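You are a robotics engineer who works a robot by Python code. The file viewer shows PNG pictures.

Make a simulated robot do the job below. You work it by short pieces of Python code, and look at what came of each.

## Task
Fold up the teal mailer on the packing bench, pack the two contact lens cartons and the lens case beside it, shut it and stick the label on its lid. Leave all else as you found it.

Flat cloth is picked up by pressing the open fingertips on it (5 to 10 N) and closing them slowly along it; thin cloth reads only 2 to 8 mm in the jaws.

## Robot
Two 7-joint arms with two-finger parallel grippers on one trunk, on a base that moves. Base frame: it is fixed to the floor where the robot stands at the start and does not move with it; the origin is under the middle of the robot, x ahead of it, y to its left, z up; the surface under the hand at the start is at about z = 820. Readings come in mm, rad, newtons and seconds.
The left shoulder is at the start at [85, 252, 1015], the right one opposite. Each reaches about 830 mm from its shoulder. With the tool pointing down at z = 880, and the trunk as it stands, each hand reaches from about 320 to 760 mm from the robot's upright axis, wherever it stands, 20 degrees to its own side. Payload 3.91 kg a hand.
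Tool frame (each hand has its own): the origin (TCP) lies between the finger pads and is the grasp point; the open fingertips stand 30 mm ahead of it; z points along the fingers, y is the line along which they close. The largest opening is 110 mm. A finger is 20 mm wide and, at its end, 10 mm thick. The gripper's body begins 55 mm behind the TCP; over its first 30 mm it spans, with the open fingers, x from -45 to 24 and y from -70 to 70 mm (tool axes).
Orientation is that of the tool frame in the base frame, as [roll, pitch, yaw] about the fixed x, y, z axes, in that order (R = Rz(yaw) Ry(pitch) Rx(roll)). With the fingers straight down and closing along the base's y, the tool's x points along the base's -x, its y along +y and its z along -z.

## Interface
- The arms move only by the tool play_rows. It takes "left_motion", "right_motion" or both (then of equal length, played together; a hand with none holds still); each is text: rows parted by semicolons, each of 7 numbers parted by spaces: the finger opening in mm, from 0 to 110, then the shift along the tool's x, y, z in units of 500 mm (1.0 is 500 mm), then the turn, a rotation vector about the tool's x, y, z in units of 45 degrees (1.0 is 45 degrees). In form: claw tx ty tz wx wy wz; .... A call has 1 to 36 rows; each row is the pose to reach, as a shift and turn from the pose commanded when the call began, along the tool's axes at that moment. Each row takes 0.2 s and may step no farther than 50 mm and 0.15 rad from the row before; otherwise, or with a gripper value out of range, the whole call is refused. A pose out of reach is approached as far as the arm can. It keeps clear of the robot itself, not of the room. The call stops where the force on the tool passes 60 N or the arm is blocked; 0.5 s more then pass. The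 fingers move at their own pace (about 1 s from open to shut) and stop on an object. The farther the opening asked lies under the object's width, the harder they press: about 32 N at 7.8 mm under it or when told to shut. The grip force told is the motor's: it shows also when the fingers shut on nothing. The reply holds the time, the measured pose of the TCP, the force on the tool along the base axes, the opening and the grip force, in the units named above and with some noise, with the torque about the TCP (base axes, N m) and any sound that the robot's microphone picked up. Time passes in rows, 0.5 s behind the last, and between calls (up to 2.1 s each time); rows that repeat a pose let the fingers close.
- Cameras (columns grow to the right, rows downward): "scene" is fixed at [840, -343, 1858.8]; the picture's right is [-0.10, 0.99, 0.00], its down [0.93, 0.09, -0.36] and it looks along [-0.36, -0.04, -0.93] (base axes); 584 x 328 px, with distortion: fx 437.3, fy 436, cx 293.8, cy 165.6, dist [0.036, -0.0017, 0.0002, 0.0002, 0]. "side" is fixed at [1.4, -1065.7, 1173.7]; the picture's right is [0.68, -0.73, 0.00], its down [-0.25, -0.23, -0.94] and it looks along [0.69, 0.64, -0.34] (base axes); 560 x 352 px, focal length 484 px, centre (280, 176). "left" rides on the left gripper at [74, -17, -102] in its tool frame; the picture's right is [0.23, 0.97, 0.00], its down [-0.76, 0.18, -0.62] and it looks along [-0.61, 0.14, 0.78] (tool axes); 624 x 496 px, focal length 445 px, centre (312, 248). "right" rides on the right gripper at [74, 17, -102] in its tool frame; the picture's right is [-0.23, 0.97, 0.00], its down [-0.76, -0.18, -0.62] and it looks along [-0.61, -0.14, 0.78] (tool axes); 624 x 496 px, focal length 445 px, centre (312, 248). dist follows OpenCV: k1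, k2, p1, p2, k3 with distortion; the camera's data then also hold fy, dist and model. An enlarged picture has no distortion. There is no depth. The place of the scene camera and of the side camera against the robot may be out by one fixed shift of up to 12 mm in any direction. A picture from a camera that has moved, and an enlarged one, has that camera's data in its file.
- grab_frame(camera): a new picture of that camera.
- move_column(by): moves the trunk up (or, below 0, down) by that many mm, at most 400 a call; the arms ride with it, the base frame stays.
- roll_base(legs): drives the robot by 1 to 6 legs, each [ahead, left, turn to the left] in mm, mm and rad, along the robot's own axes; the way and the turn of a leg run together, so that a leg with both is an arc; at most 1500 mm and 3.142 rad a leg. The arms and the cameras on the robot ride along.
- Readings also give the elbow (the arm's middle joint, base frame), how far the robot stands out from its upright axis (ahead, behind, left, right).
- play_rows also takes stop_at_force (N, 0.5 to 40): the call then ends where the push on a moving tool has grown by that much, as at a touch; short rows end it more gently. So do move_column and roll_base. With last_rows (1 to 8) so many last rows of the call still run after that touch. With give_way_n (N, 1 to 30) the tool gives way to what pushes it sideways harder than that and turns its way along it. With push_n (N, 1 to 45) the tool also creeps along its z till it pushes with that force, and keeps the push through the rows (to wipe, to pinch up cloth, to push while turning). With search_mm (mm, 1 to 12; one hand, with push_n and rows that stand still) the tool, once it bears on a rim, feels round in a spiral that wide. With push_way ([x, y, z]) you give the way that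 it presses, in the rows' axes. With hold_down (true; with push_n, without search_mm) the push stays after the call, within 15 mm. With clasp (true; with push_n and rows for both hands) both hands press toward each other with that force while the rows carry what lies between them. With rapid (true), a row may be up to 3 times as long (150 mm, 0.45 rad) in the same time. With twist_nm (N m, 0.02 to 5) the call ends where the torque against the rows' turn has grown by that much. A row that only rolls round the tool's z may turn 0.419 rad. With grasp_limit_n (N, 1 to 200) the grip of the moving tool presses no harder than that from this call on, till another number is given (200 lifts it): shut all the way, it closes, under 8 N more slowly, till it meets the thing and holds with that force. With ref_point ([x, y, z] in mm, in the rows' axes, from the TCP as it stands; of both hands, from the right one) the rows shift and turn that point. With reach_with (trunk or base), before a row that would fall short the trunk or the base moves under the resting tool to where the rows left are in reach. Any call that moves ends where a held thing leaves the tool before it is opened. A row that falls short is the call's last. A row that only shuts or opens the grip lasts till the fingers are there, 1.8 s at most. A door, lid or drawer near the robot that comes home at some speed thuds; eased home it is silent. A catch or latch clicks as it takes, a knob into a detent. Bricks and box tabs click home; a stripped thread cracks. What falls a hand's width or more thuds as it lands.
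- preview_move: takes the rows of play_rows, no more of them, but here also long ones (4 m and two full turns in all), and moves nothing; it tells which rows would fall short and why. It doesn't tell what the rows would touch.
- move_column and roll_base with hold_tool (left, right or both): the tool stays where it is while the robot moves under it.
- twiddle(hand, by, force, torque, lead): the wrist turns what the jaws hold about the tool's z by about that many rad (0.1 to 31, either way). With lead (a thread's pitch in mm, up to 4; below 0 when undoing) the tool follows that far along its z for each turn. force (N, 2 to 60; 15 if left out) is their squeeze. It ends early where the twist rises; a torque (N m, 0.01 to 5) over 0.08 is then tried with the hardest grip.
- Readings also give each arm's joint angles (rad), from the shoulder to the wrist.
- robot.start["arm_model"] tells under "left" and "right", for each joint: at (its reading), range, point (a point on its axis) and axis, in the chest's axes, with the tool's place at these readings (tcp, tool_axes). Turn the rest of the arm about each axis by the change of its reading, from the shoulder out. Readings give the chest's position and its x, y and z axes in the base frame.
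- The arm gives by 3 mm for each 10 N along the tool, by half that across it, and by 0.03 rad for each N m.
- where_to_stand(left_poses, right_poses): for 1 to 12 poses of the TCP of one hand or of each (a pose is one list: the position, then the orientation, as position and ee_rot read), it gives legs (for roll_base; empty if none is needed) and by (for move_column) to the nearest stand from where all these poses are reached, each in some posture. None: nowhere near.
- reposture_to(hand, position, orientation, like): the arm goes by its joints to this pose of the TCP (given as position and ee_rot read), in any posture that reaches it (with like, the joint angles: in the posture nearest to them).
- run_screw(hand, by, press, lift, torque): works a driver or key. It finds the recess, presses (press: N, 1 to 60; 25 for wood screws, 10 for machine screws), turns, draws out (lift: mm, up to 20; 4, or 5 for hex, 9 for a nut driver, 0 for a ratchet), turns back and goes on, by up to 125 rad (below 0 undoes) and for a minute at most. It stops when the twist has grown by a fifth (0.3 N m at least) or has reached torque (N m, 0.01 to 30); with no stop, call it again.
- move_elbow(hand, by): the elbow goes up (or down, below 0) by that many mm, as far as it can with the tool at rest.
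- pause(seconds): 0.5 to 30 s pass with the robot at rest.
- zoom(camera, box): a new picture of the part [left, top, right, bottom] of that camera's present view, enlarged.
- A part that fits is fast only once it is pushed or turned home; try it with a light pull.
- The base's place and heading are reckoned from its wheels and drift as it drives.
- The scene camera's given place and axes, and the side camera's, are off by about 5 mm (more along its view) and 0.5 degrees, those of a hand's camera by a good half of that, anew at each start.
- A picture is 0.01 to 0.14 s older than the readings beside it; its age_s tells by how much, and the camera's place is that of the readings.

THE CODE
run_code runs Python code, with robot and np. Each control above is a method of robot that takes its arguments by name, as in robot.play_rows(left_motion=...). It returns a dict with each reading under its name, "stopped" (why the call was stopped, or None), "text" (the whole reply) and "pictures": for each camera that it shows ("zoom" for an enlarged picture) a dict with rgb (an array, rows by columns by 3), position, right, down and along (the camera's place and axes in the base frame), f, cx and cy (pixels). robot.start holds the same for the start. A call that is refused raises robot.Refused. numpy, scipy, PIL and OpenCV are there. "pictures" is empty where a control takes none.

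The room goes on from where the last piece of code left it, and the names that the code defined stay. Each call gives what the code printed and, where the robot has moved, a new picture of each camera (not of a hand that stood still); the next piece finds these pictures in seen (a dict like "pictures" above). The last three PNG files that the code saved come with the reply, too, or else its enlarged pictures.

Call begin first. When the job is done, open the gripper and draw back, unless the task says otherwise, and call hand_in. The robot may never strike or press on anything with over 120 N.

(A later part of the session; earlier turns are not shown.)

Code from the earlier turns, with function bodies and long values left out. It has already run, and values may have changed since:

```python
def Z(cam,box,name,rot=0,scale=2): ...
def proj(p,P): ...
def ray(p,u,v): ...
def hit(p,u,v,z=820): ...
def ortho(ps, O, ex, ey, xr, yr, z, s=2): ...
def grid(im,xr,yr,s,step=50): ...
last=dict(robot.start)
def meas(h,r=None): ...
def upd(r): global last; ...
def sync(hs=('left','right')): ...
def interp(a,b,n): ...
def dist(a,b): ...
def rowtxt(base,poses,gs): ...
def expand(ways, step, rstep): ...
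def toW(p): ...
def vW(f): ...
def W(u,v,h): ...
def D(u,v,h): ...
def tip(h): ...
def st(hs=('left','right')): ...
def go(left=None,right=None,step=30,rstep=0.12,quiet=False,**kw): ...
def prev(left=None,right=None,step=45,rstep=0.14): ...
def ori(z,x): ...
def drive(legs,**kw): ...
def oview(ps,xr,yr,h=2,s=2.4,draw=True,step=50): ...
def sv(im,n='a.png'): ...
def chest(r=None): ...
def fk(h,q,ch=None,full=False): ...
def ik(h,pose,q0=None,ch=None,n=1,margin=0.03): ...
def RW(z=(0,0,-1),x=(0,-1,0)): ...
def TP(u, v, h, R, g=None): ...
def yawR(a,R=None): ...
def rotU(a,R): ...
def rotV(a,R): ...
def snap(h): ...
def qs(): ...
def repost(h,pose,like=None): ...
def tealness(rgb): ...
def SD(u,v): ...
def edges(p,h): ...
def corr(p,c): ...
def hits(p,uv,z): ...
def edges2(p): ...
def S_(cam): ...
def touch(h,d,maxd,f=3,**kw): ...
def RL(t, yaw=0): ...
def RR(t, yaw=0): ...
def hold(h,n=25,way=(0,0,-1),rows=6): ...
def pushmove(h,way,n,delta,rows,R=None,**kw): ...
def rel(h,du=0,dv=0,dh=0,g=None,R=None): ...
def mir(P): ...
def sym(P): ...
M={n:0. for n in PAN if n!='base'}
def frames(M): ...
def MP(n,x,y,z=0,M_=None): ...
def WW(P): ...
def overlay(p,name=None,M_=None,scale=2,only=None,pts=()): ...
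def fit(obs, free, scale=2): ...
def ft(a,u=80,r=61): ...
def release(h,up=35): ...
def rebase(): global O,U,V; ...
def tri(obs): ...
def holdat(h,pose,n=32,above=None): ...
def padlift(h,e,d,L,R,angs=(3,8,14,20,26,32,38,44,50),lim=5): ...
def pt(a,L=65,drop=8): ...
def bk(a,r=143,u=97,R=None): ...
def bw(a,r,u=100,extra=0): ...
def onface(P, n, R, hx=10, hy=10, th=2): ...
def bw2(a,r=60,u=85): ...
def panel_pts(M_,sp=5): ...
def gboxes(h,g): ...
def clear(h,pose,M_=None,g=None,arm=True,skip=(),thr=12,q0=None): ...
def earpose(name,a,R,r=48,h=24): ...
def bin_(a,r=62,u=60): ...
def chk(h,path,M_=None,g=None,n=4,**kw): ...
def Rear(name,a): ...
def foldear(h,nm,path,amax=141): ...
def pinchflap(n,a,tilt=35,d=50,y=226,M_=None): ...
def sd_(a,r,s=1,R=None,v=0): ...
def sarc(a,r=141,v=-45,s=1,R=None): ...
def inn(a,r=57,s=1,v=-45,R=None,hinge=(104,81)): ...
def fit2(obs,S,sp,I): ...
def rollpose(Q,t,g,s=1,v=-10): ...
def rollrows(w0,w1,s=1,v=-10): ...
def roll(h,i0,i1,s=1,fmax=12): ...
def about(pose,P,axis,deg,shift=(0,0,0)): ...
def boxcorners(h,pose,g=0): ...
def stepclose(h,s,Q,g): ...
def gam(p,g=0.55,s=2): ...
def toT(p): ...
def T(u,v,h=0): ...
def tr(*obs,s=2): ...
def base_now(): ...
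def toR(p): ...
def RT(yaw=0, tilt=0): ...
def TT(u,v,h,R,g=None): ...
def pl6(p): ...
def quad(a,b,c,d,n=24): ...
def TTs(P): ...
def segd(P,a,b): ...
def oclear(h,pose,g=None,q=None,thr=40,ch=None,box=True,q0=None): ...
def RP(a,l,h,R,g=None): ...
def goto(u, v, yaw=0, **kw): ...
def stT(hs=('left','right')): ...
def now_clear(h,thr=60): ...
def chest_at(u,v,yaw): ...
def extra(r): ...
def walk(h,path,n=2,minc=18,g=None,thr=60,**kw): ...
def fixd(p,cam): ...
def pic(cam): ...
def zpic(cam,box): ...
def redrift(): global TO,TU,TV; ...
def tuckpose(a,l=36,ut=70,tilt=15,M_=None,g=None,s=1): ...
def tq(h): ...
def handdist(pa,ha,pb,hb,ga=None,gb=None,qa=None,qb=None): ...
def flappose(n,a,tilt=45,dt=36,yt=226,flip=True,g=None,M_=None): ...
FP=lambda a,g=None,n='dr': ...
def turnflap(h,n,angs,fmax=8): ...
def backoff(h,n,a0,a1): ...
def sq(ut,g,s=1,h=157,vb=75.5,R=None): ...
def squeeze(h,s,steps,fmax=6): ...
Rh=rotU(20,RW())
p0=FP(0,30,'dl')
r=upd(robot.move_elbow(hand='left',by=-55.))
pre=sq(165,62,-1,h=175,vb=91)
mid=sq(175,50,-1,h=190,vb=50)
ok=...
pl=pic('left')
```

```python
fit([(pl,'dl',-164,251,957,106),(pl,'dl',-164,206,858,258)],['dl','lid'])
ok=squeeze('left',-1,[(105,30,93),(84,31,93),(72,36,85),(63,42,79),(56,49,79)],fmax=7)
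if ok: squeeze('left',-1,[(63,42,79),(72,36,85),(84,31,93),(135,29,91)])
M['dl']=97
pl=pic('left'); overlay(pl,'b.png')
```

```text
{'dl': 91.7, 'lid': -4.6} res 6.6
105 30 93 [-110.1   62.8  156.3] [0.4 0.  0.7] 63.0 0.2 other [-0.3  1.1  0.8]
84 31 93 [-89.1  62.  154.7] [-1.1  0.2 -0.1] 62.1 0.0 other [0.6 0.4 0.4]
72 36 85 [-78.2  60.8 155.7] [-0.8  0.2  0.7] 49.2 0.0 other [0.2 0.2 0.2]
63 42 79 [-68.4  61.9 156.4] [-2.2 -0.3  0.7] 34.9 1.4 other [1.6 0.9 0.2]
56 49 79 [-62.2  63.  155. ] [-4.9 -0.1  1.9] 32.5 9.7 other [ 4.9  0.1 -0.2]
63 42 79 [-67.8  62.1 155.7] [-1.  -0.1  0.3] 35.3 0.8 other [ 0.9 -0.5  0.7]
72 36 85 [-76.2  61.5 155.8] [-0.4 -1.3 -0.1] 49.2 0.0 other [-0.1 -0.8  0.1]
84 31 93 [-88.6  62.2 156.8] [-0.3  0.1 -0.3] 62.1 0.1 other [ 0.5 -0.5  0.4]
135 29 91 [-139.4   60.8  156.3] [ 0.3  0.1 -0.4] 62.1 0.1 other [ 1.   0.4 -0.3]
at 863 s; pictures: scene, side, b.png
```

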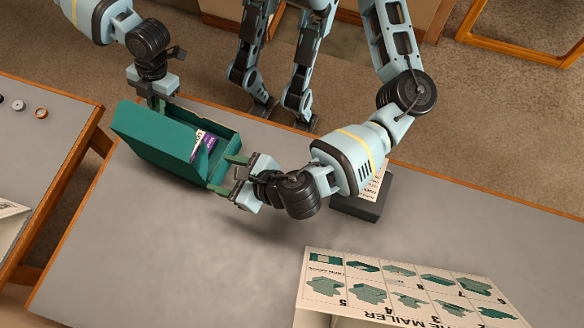

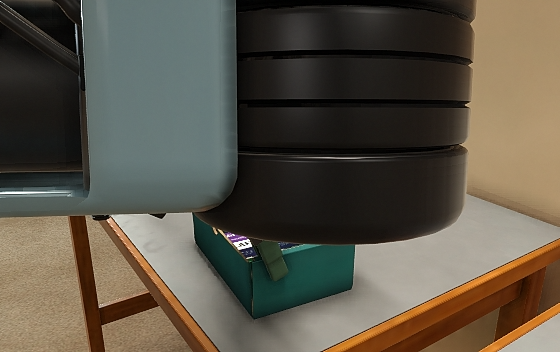

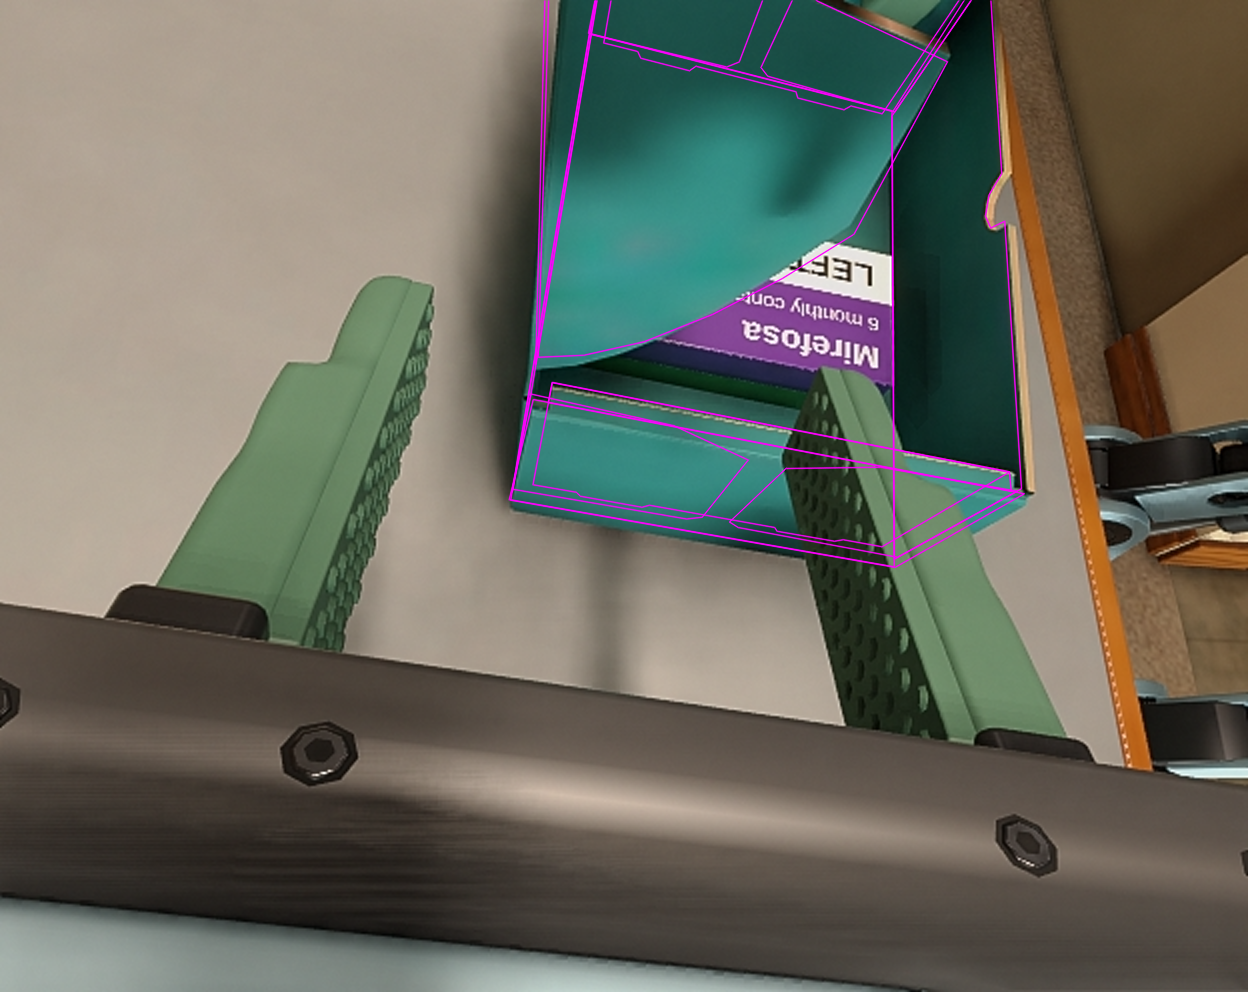

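```python
M.update(dl=98,dr=97,lid=-3.5)
def Ld(phi): return phi+90-M['B']
def lid1(phi,tau=0,g=104,l1=35,u=-25,gap=0):
    m=dict(M,lid=Ld(phi)); P1=MP('lid',0,282-l1,-2-gap,m); P1[0]=u
    t=np.radians(tau); yv=np.array([0,np.cos(t),np.sin(t)])
    return TP(*(P1-yv*g/2),rotU(tau,RL(0)),g)
def lid2(phi,th,l1=35,l2=38,u=-25,info=False):
    m=dict(M,lid=Ld(phi),tuck=th); P1=MP('lid',0,282-l1,-2,m); P2=MP('tuck',0,282+l2,-2,m); d=P1-P2
    g=float(np.hypot(d[1],d[2])); tau=np.degrees(np.arctan2(d[2],d[1])); c=(P1+P2)/2; c[0]=u
    if info: print(phi,th,'g',round(g,1),'tau',round(tau,1),'P2',P2[1:].round(1),'tuck tip',MP('tuck',0,350,-2,m)[1:].round(1))
    return TP(*c,rotU(tau,RL(0)),g)
for ph,th in ((55,65),(55,80),(55,95),(55,106),(60,106),(64,106),(68,106)): lid2(ph,th,info=True)
print('front top',MP('F',50,-143.5,0)[1:].round(1))
Rhold=RR(23)@np.diag([-1.,-1,1])
def holdpose(dz=0,uu=103.2):
    # upper corner of the tip face at u=uu, face resting on the wall's outer top edge
    t=np.radians(23); hc=79.5+(109.5-uu)*np.tan(t)-10*np.sin(t)
    return TP(uu+10*np.cos(t),0,hc+dz,Rhold,80)
hp_=holdpose(); s=ik('right',hp_[:2],q0=[1.7,0.6,-1.3,1.6,-1.4,1.4,2.2]); print(s[0][0].round(2)); qh=s[0][0]
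for ph,th in ((-4,65),(15,65),(30,65),(45,65),(55,65),(55,106),(68,106),(90,88)):
    m=dict(M,lid=Ld(ph),tuck=th); w=lid1(ph) if th==65 else (lid2(ph,th) if ph<80 else lid1(ph,15,100))
    print(ph,th,'H',[c for c in clear('right',hp_,m,q0=qh,thr=8) if c[2] in('lid','dr','tuck')][:2],'L',[c for c in clear('left',w,m,thr=10)][:3],handdist(w,'left',hp_,'right',w[2],80,qb=qh))
```

```text
55 65 g 63.4 tau -1.1 P2 [-73.1 137.7] tuck tip [-98.9 122.8]
55 80 g 58.2 tau 6.9 P2 [-67.5 129.6] tuck tip [-88.6 108.5]
55 95 g 52.0 tau 14.9 P2 [-60.  123.2] tuck tip [-74.9  97.3]
55 106 g 46.9 tau 20.9 P2 [-53.5 119.8] tuck tip [-63.2  91.6]
60 106 g 46.9 tau 25.9 P2 [-56.8 108.8] tuck tip [-64.   79.8]
64 106 g 46.9 tau 29.9 P2 [-58.6  99.7] tuck tip [-63.8  70.4]
68 106 g 46.9 tau 33.9 P2 [-59.9  90.6] tuck tip [-63.  61.]
front top [-71.5  75.3]
[ 1.76  0.57 -1.35  1.61 -1.56  1.32  2.55]
-4 65 H [] L [(-2.4, 'finB', 'lid'), (-1.9, 'finB', 'tuck'), (-1.3, 'tipB', 'lid')] 72
15 65 H [] L [(0.4, 'tipB', 'lid'), (6.2, 'finB', 'lid'), (9.8, 'finB', 'tuck')] 68
30 65 H [] L [(0.4, 'tipB', 'lid')] 68
45 65 H [] L [(0.4, 'tipB', 'lid')] 69
55 65 H [] L [(0.4, 'tipB', 'lid')] 62
55 106 H [] L [(0.4, 'tipB', 'lid'), (1.2, 'tipA', 'tuck')] 65
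68 106 H [] L [(0.4, 'tipB', 'lid'), (1.2, 'tipA', 'tuck'), (9.6, 'tipA', 'F')] 71
90 88 H [] L [(0.2, 'tipB', 'lid')] 59
at 863 s; pictures: none, as the robot has not moved
```

```python
go(right=[rel('right',g=34)]*3,quiet=True)
pathR=[TP(105,-62,125,Rh),TP(200,-50,170,RW(),80)]+[TP(200,-30,170,yawR(a,RW())) for a in (-90,-180,-225,-270)]+[(hp_[0]+D(15,0,45),hp_[1]),holdpose(14)]
chk('right',pathR,arm=False); prev(right=pathR)
go(right=pathR[:2],left=[sq(170,62,-1,h=175,vb=91),TP(-190,30,230,RL(10),104)],quiet=True)
go(right=pathR[2:],rstep=0.14); qs()
pr=pic('right'); overlay(pr,'a.png'); ps=zpic('side',[150,40,450,330]); overlay(ps,'b.png'); pl=pic('left'); overlay(pl,'c.png')
```

```text
seg 7 [(7.2, 'tipB', 'dr'), (11.1, 'tipB', 'dr')]
36 rows: right hand would fall short: row 23, 24, 25, 26, 27, 28, 29, 30, 31, 32, 33, 34, 35, 36 (row 23: joint 7 at its end (1 is at the shoulder); short by 0.0 mm and 2.112 rad; another posture of the arm reaches the last pose; with reach_with the robot looks for a place from which the rows are in reach)
r tip [112.6  -0.2  94.4] F [-0.3 -0.  -0.2] open 79.8 gf 0.1 err 2.1 0.003
l [2.108, 0.709, -1.367, 1.457, -1.398, 1.719, -0.768] elbow [-414. -204.  361.]
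r [2.101, 0.571, -1.798, 1.614, -1.264, 1.052, 2.501] elbow [ 437. -183.  352.]
at 876 s; pictures: scene, right, left, side, a.png, b.png, c.png
```

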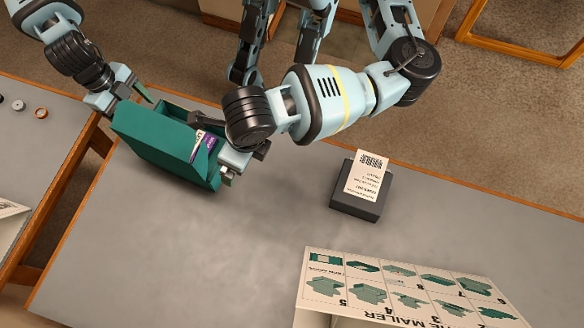

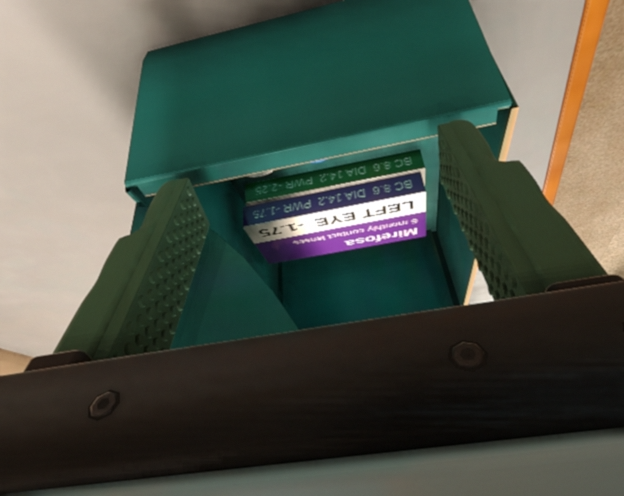

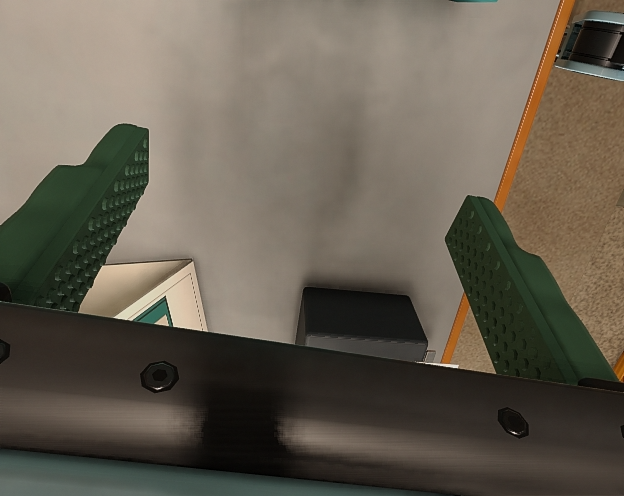

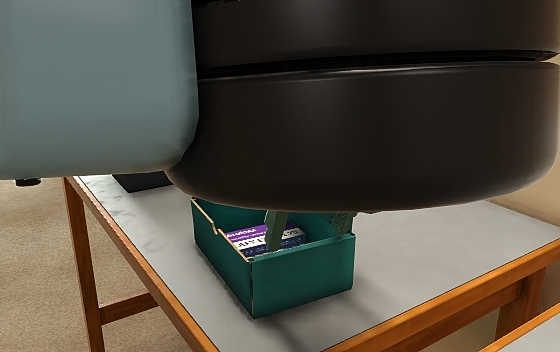

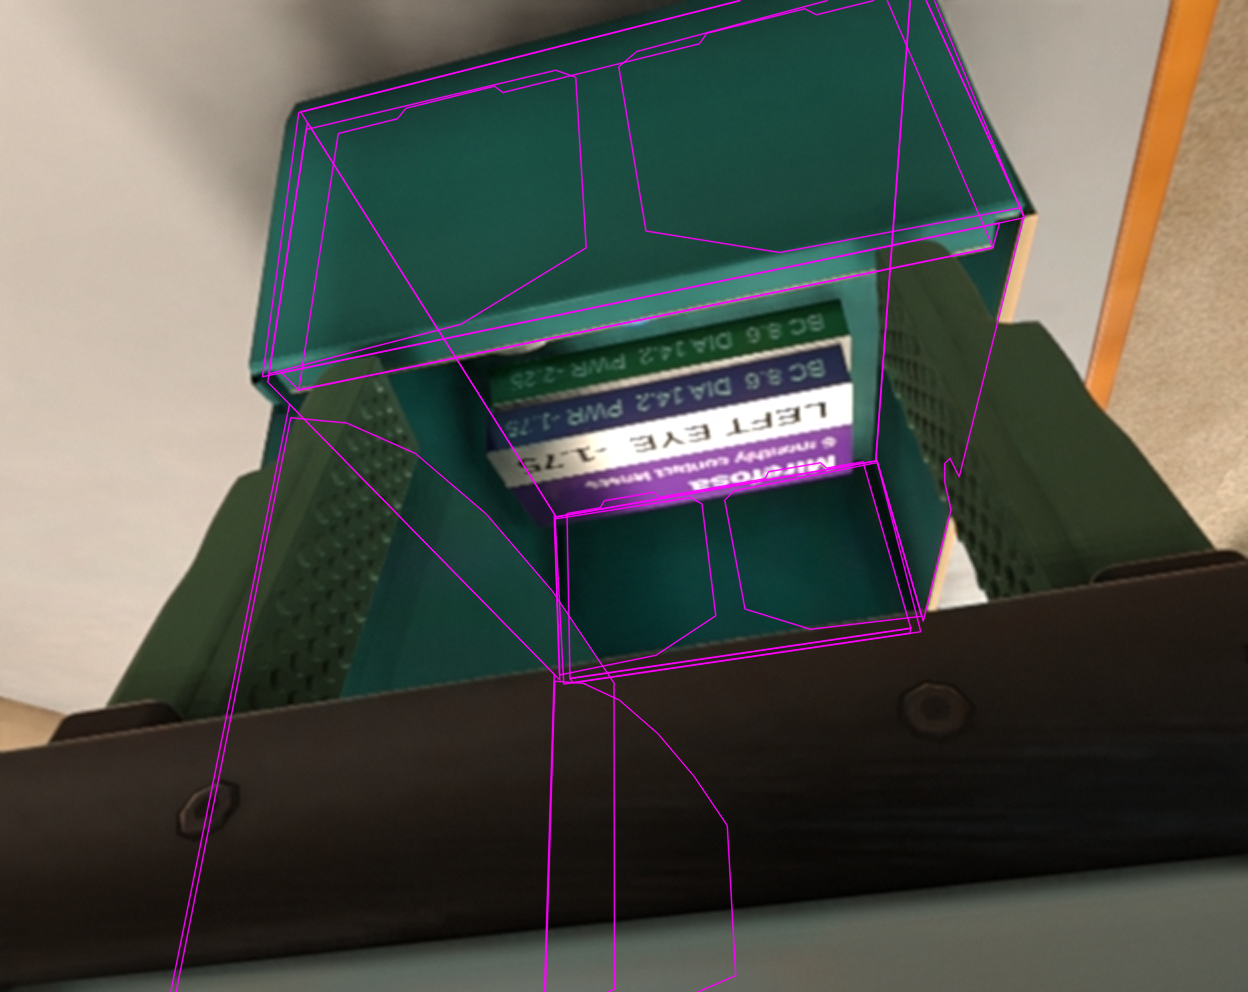

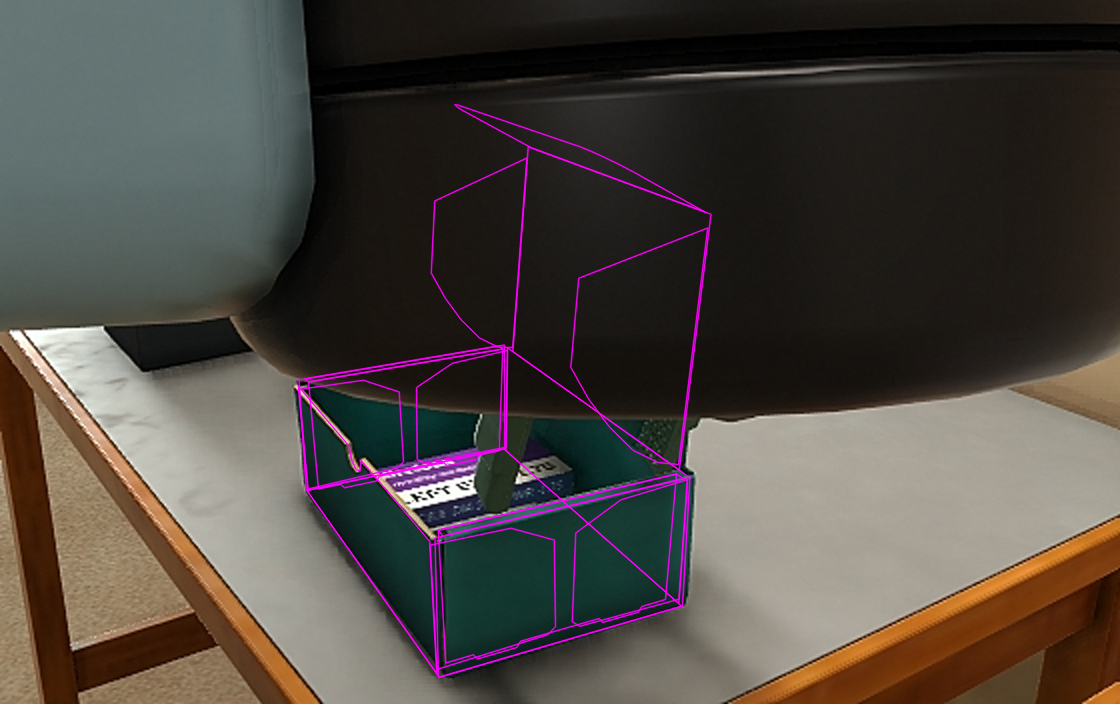

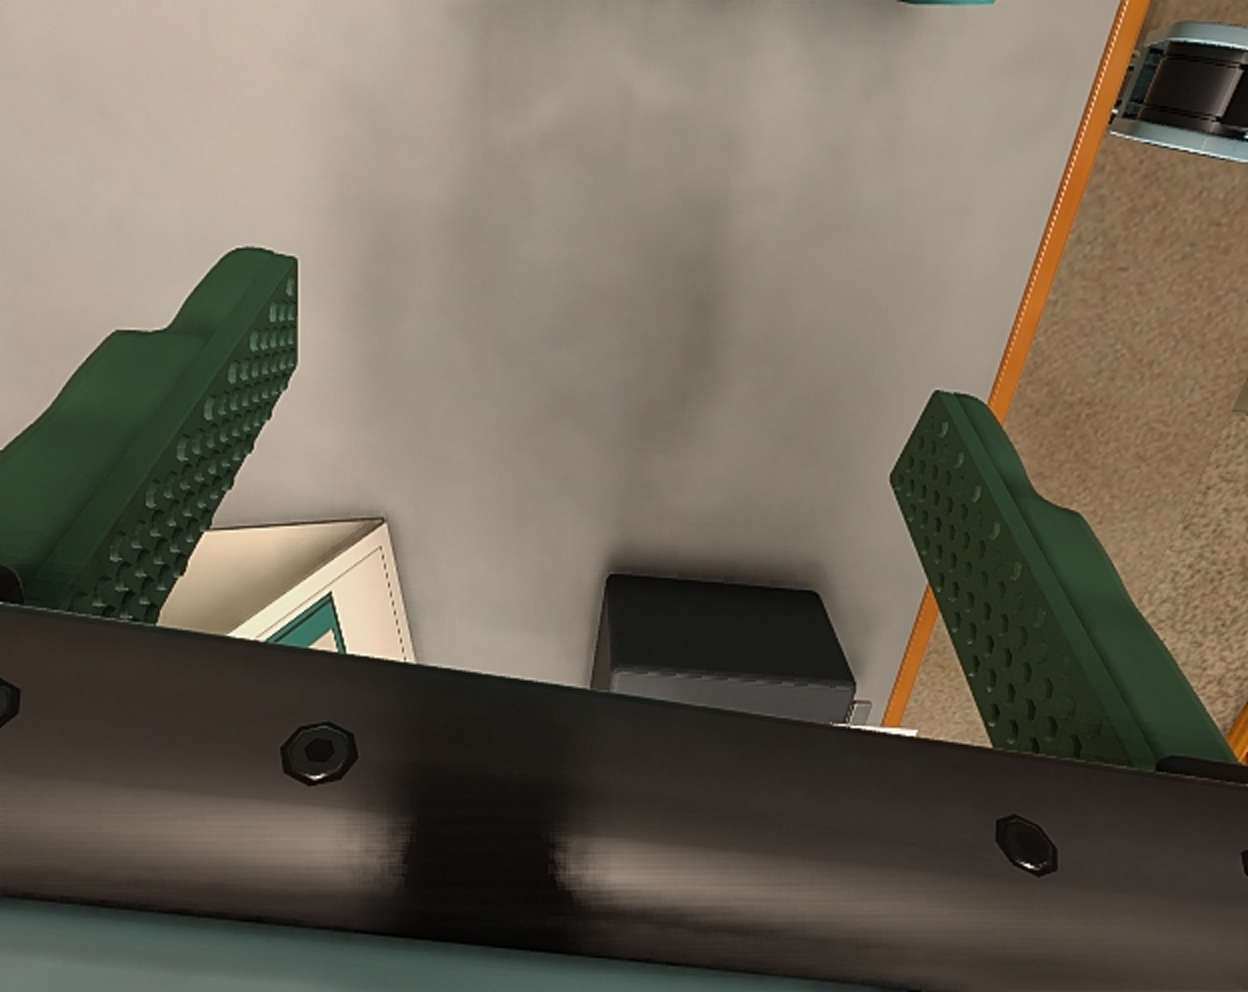

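```python
p1=lid1(-4.5,gap=9); up=(p1[0]+D(0,0,85),p1[1],104)
pathL=[(up[0]+D(-110,0,0),up[1]),up,p1]; chk('left',pathL)
go(left=pathL[:2]); go(left=pathL[2:],step=12)
go(right=[holdpose(14,104)],quiet=True)
r=touch('right',[0,0,-1],22,4); print(tip('right'))
go(right=[rel('right',dh=-3)]*3); go(right=[rel('right',dh=-2.5)]*3)
pr=pic('right'); overlay(pr,'a.png'); pl=pic('left'); overlay(pl,'b.png')
```

```text
seg 2 [(6.2, 'finB', 'lid'), (6.2, 'tipB', 'lid'), (6.7, 'finB', 'tuck'), (6.7, 'tipB', 'tuck')]
l tip [-22.4  38.  261.3] F [-1.1  0.6  0.3] open 103.7 gf 0.1 err 2.7 0.003
l tip [-24.7  37.5 174.9] F [0.8 0.3 0.9] open 103.7 gf 0.1 err 1.8 0.003
  >> ["stopped in row 8 (right hand): the force on the tool changed by as much as was asked; the commanded pose now lies on the row's line, as far along as the tool got"]
STOPPED stopped in row 8 (right hand): the force on the tool changed by as much as was asked; the commanded pose now lies on the row's line, as far along as the tool got
r tip [112.1   0.8  77.1] F [-0.4 -0.1  0.9] open 79.8 gf 0.1 err 0.0 0.000
[112.05428467   0.83164869  77.10337712]
r tip [111.4   1.   76.8] F [ 1.  -0.5  6.7] open 79.9 gf 0.3 err 2.7 0.007
r tip [111.5   0.6  75.9] F [ 1.  -0.1 10.6] open 79.9 gf 0.2 err 4.2 0.010
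at 884 s; pictures: scene, right, left, side, a.png, b.png
```

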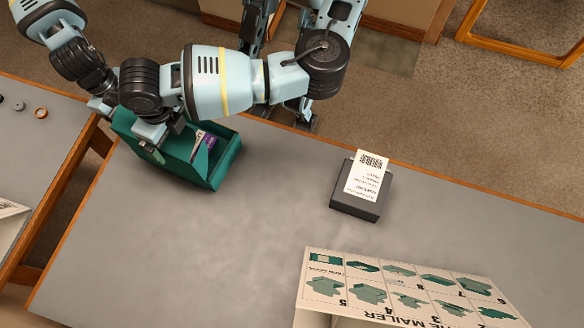

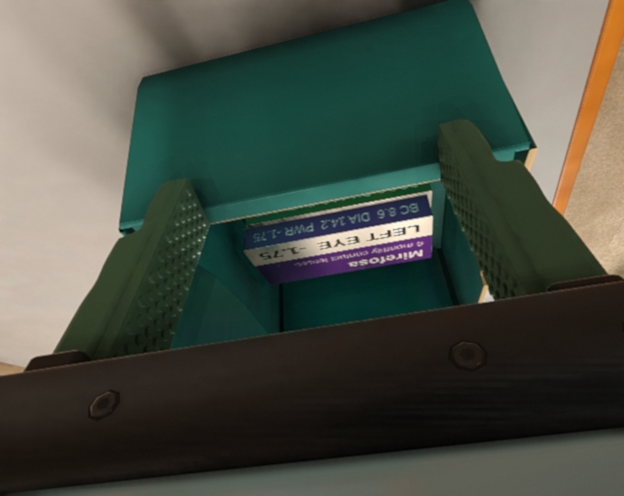

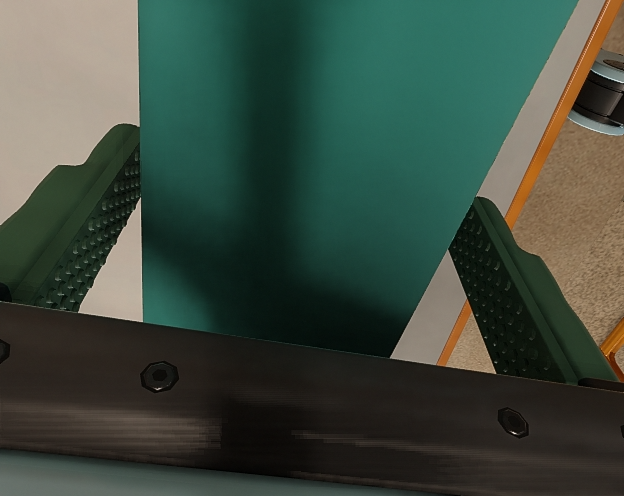

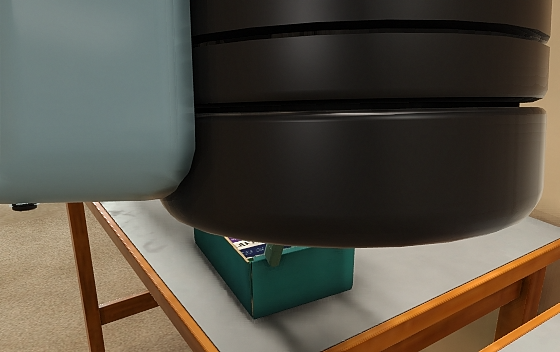

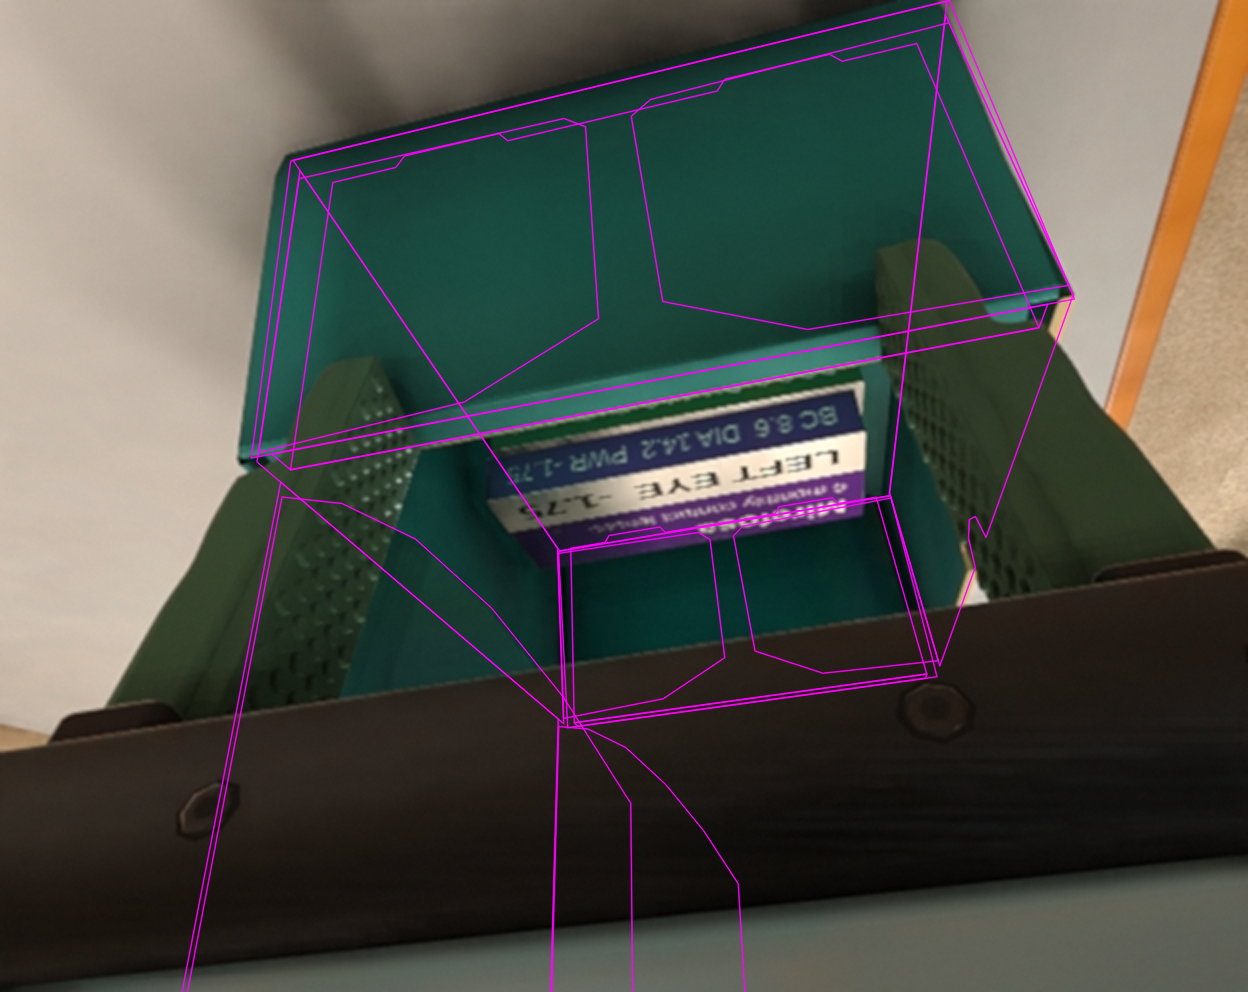

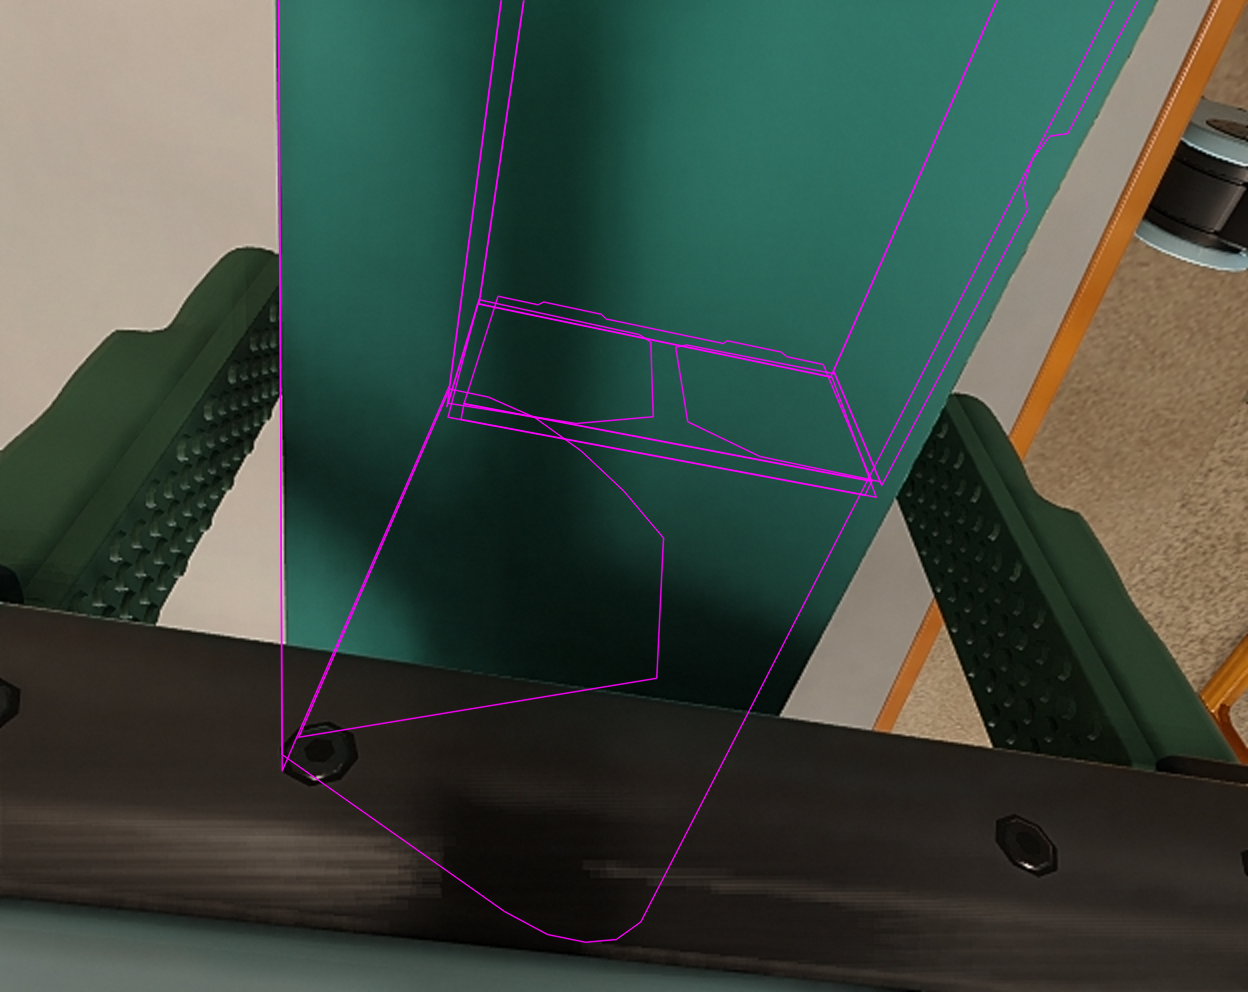

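```python
go(right=[rel('right',dh=-3)]*3)
def lidrun(poses,labels,fmax=6,rep=1):
    for p,l in zip(poses,labels):
        r=go(left=[p]*rep,step=5,rstep=0.05,quiet=True); print(l,tip('left').round(1),'F',vW(last['left_force']).round(1),last['left_opening'],last['left_finger_force'],'hold',vW(last['right_force']).round(1),tip('right').round(1))
        if r['stopped'] or np.linalg.norm(last['left_force'])>fmax or abs(last['right_force'][2])>35: return False
    return True
ph=[0,6,12,18,24,30]; print(lidrun([lid1(a) for a in ph],ph))
M['lid']=Ld(30)
pr=pic('right'); overlay(pr,'a.png'); pc=zpic('scene',[70,60,300,230]); overlay(pc,'b.png')
```

```text
r tip [111.3   0.6  75.8] F [ 1.6 -1.9 16.6] open 79.9 gf 0.2 err 7.0 0.015
0 [-24.3  21.3 175.6] F [0.4 0.4 0.4] 103.7 0.3 hold [ 0.4 -2.4 16.3] [111.4   0.6  75.8]
  >> ['heard: click, click']
6 [-24.6  10.4 176.1] F [0.2 0.9 0.4] 103.4 0.9 hold [ 0.7 -2.7 15.4] [111.4   0.6  75.8]
  >> ['heard: click, click, click, click']
12 [-26.3   0.4 173.6] F [-0.2  1.4  0.5] 103.4 0.7 hold [ 1.3 -2.5 16.7] [111.4   0.6  75.8]
18 [-23.8 -10.2 172.3] F [ 0.2  2.4 -0.5] 103.7 1.0 hold [ 2.  -2.5 16.6] [111.4   0.7  75.8]
24 [-23.6 -19.6 168.1] F [0.1 1.8 1.3] 103.7 0.7 hold [ 2.4 -2.6 17.4] [111.4   0.7  75.8]
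30 [-24.9 -28.3 165.2] F [-1.3  1.9  1.4] 103.9 0.6 hold [ 0.7 -2.  15.4] [111.4   0.7  75.8]
True
at 891 s; pictures: scene, left, side, a.png, b.png
```

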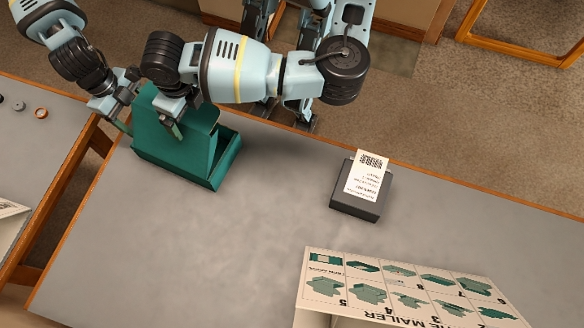

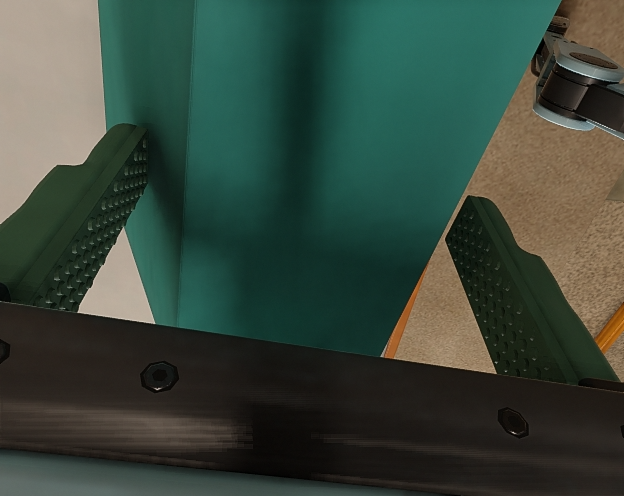

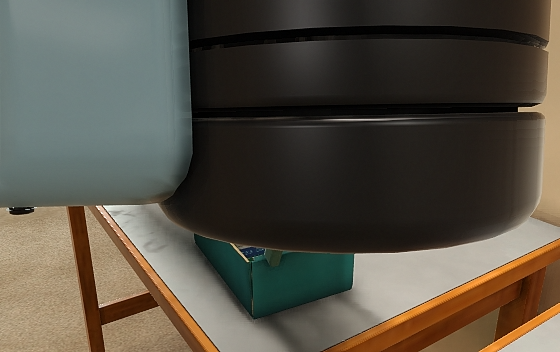

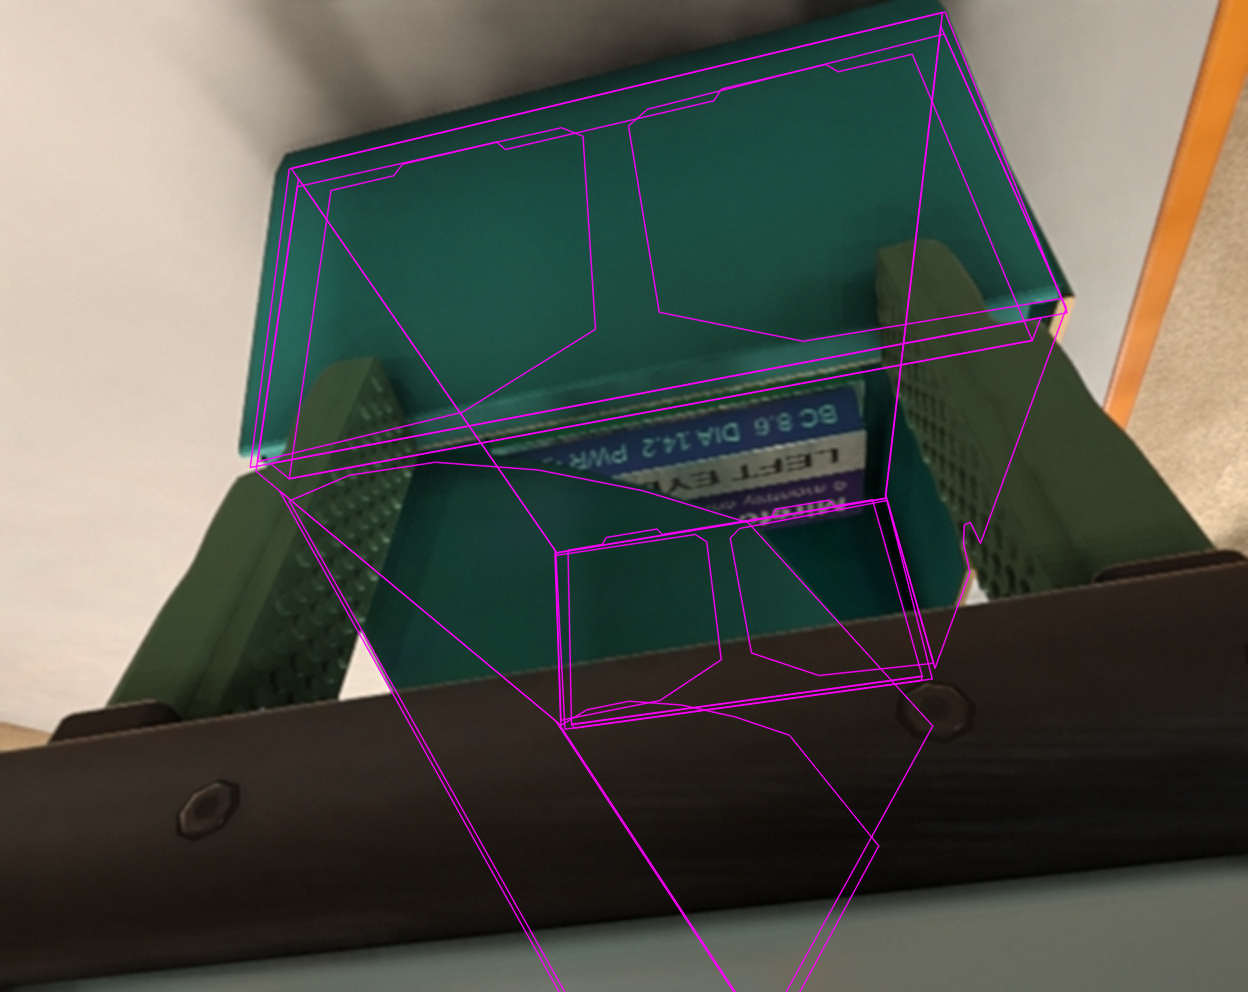

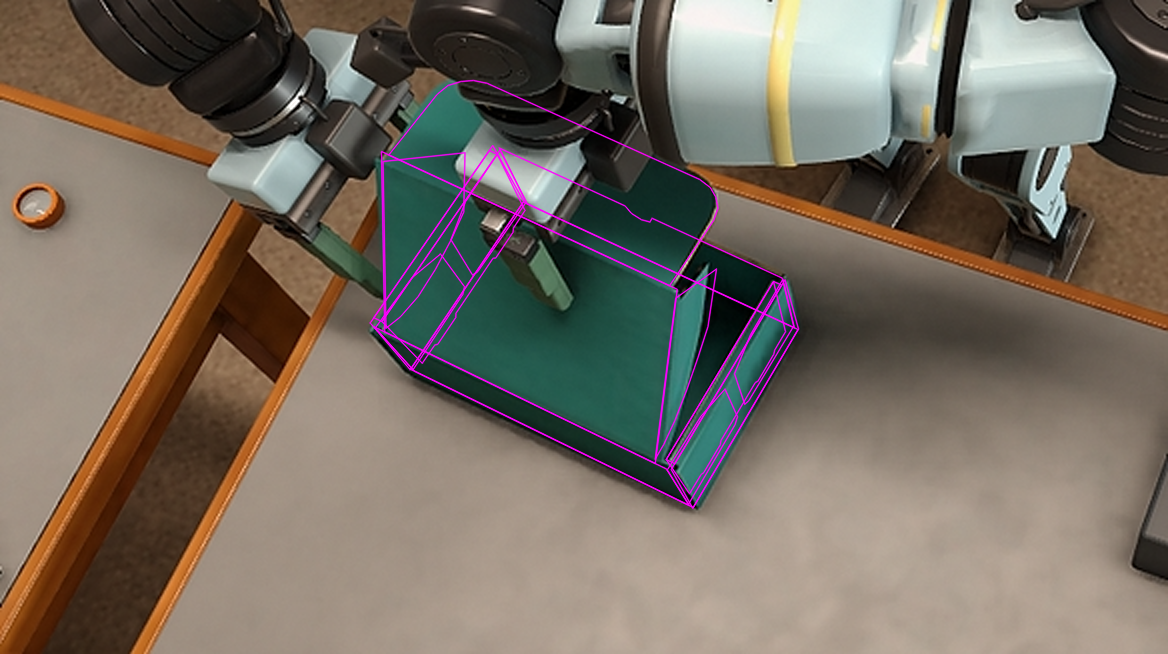

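```python
ph=[35,40,45,50,55]; print(lidrun([lid1(a) for a in ph],ph))
M['lid']=Ld(55)
pl=pic('left'); overlay(pl,'a.png'); pc=zpic('scene',[70,60,300,230]); overlay(pc,'b.png')
```

```text
35 [-24.2 -36.5 159.8] F [1.1 2.1 0.7] 103.8 1.3 hold [ 0.7 -1.7 15.9] [111.4   0.7  75.8]
40 [-24.5 -43.9 153.7] F [0.1 1.9 1.6] 103.7 1.1 hold [ 1.6 -1.9 16. ] [111.4   0.7  75.8]
45 [-24.5 -50.6 148.8] F [-0.1  1.3  1.4] 103.7 1.0 hold [ 1.4 -1.6 15.7] [111.4   0.7  75.8]
50 [-24.  -56.2 142.4] F [1.1 1.1 1.5] 103.7 0.9 hold [ 1.  -1.6 15.3] [111.4   0.7  75.8]
55 [-25.3 -62.6 135.7] F [-0.9  0.3  1.5] 103.6 0.5 hold [ 1.3 -0.8 15.3] [111.4   0.7  75.8]
True
at 895 s; pictures: scene, left, side, a.png, b.png
```

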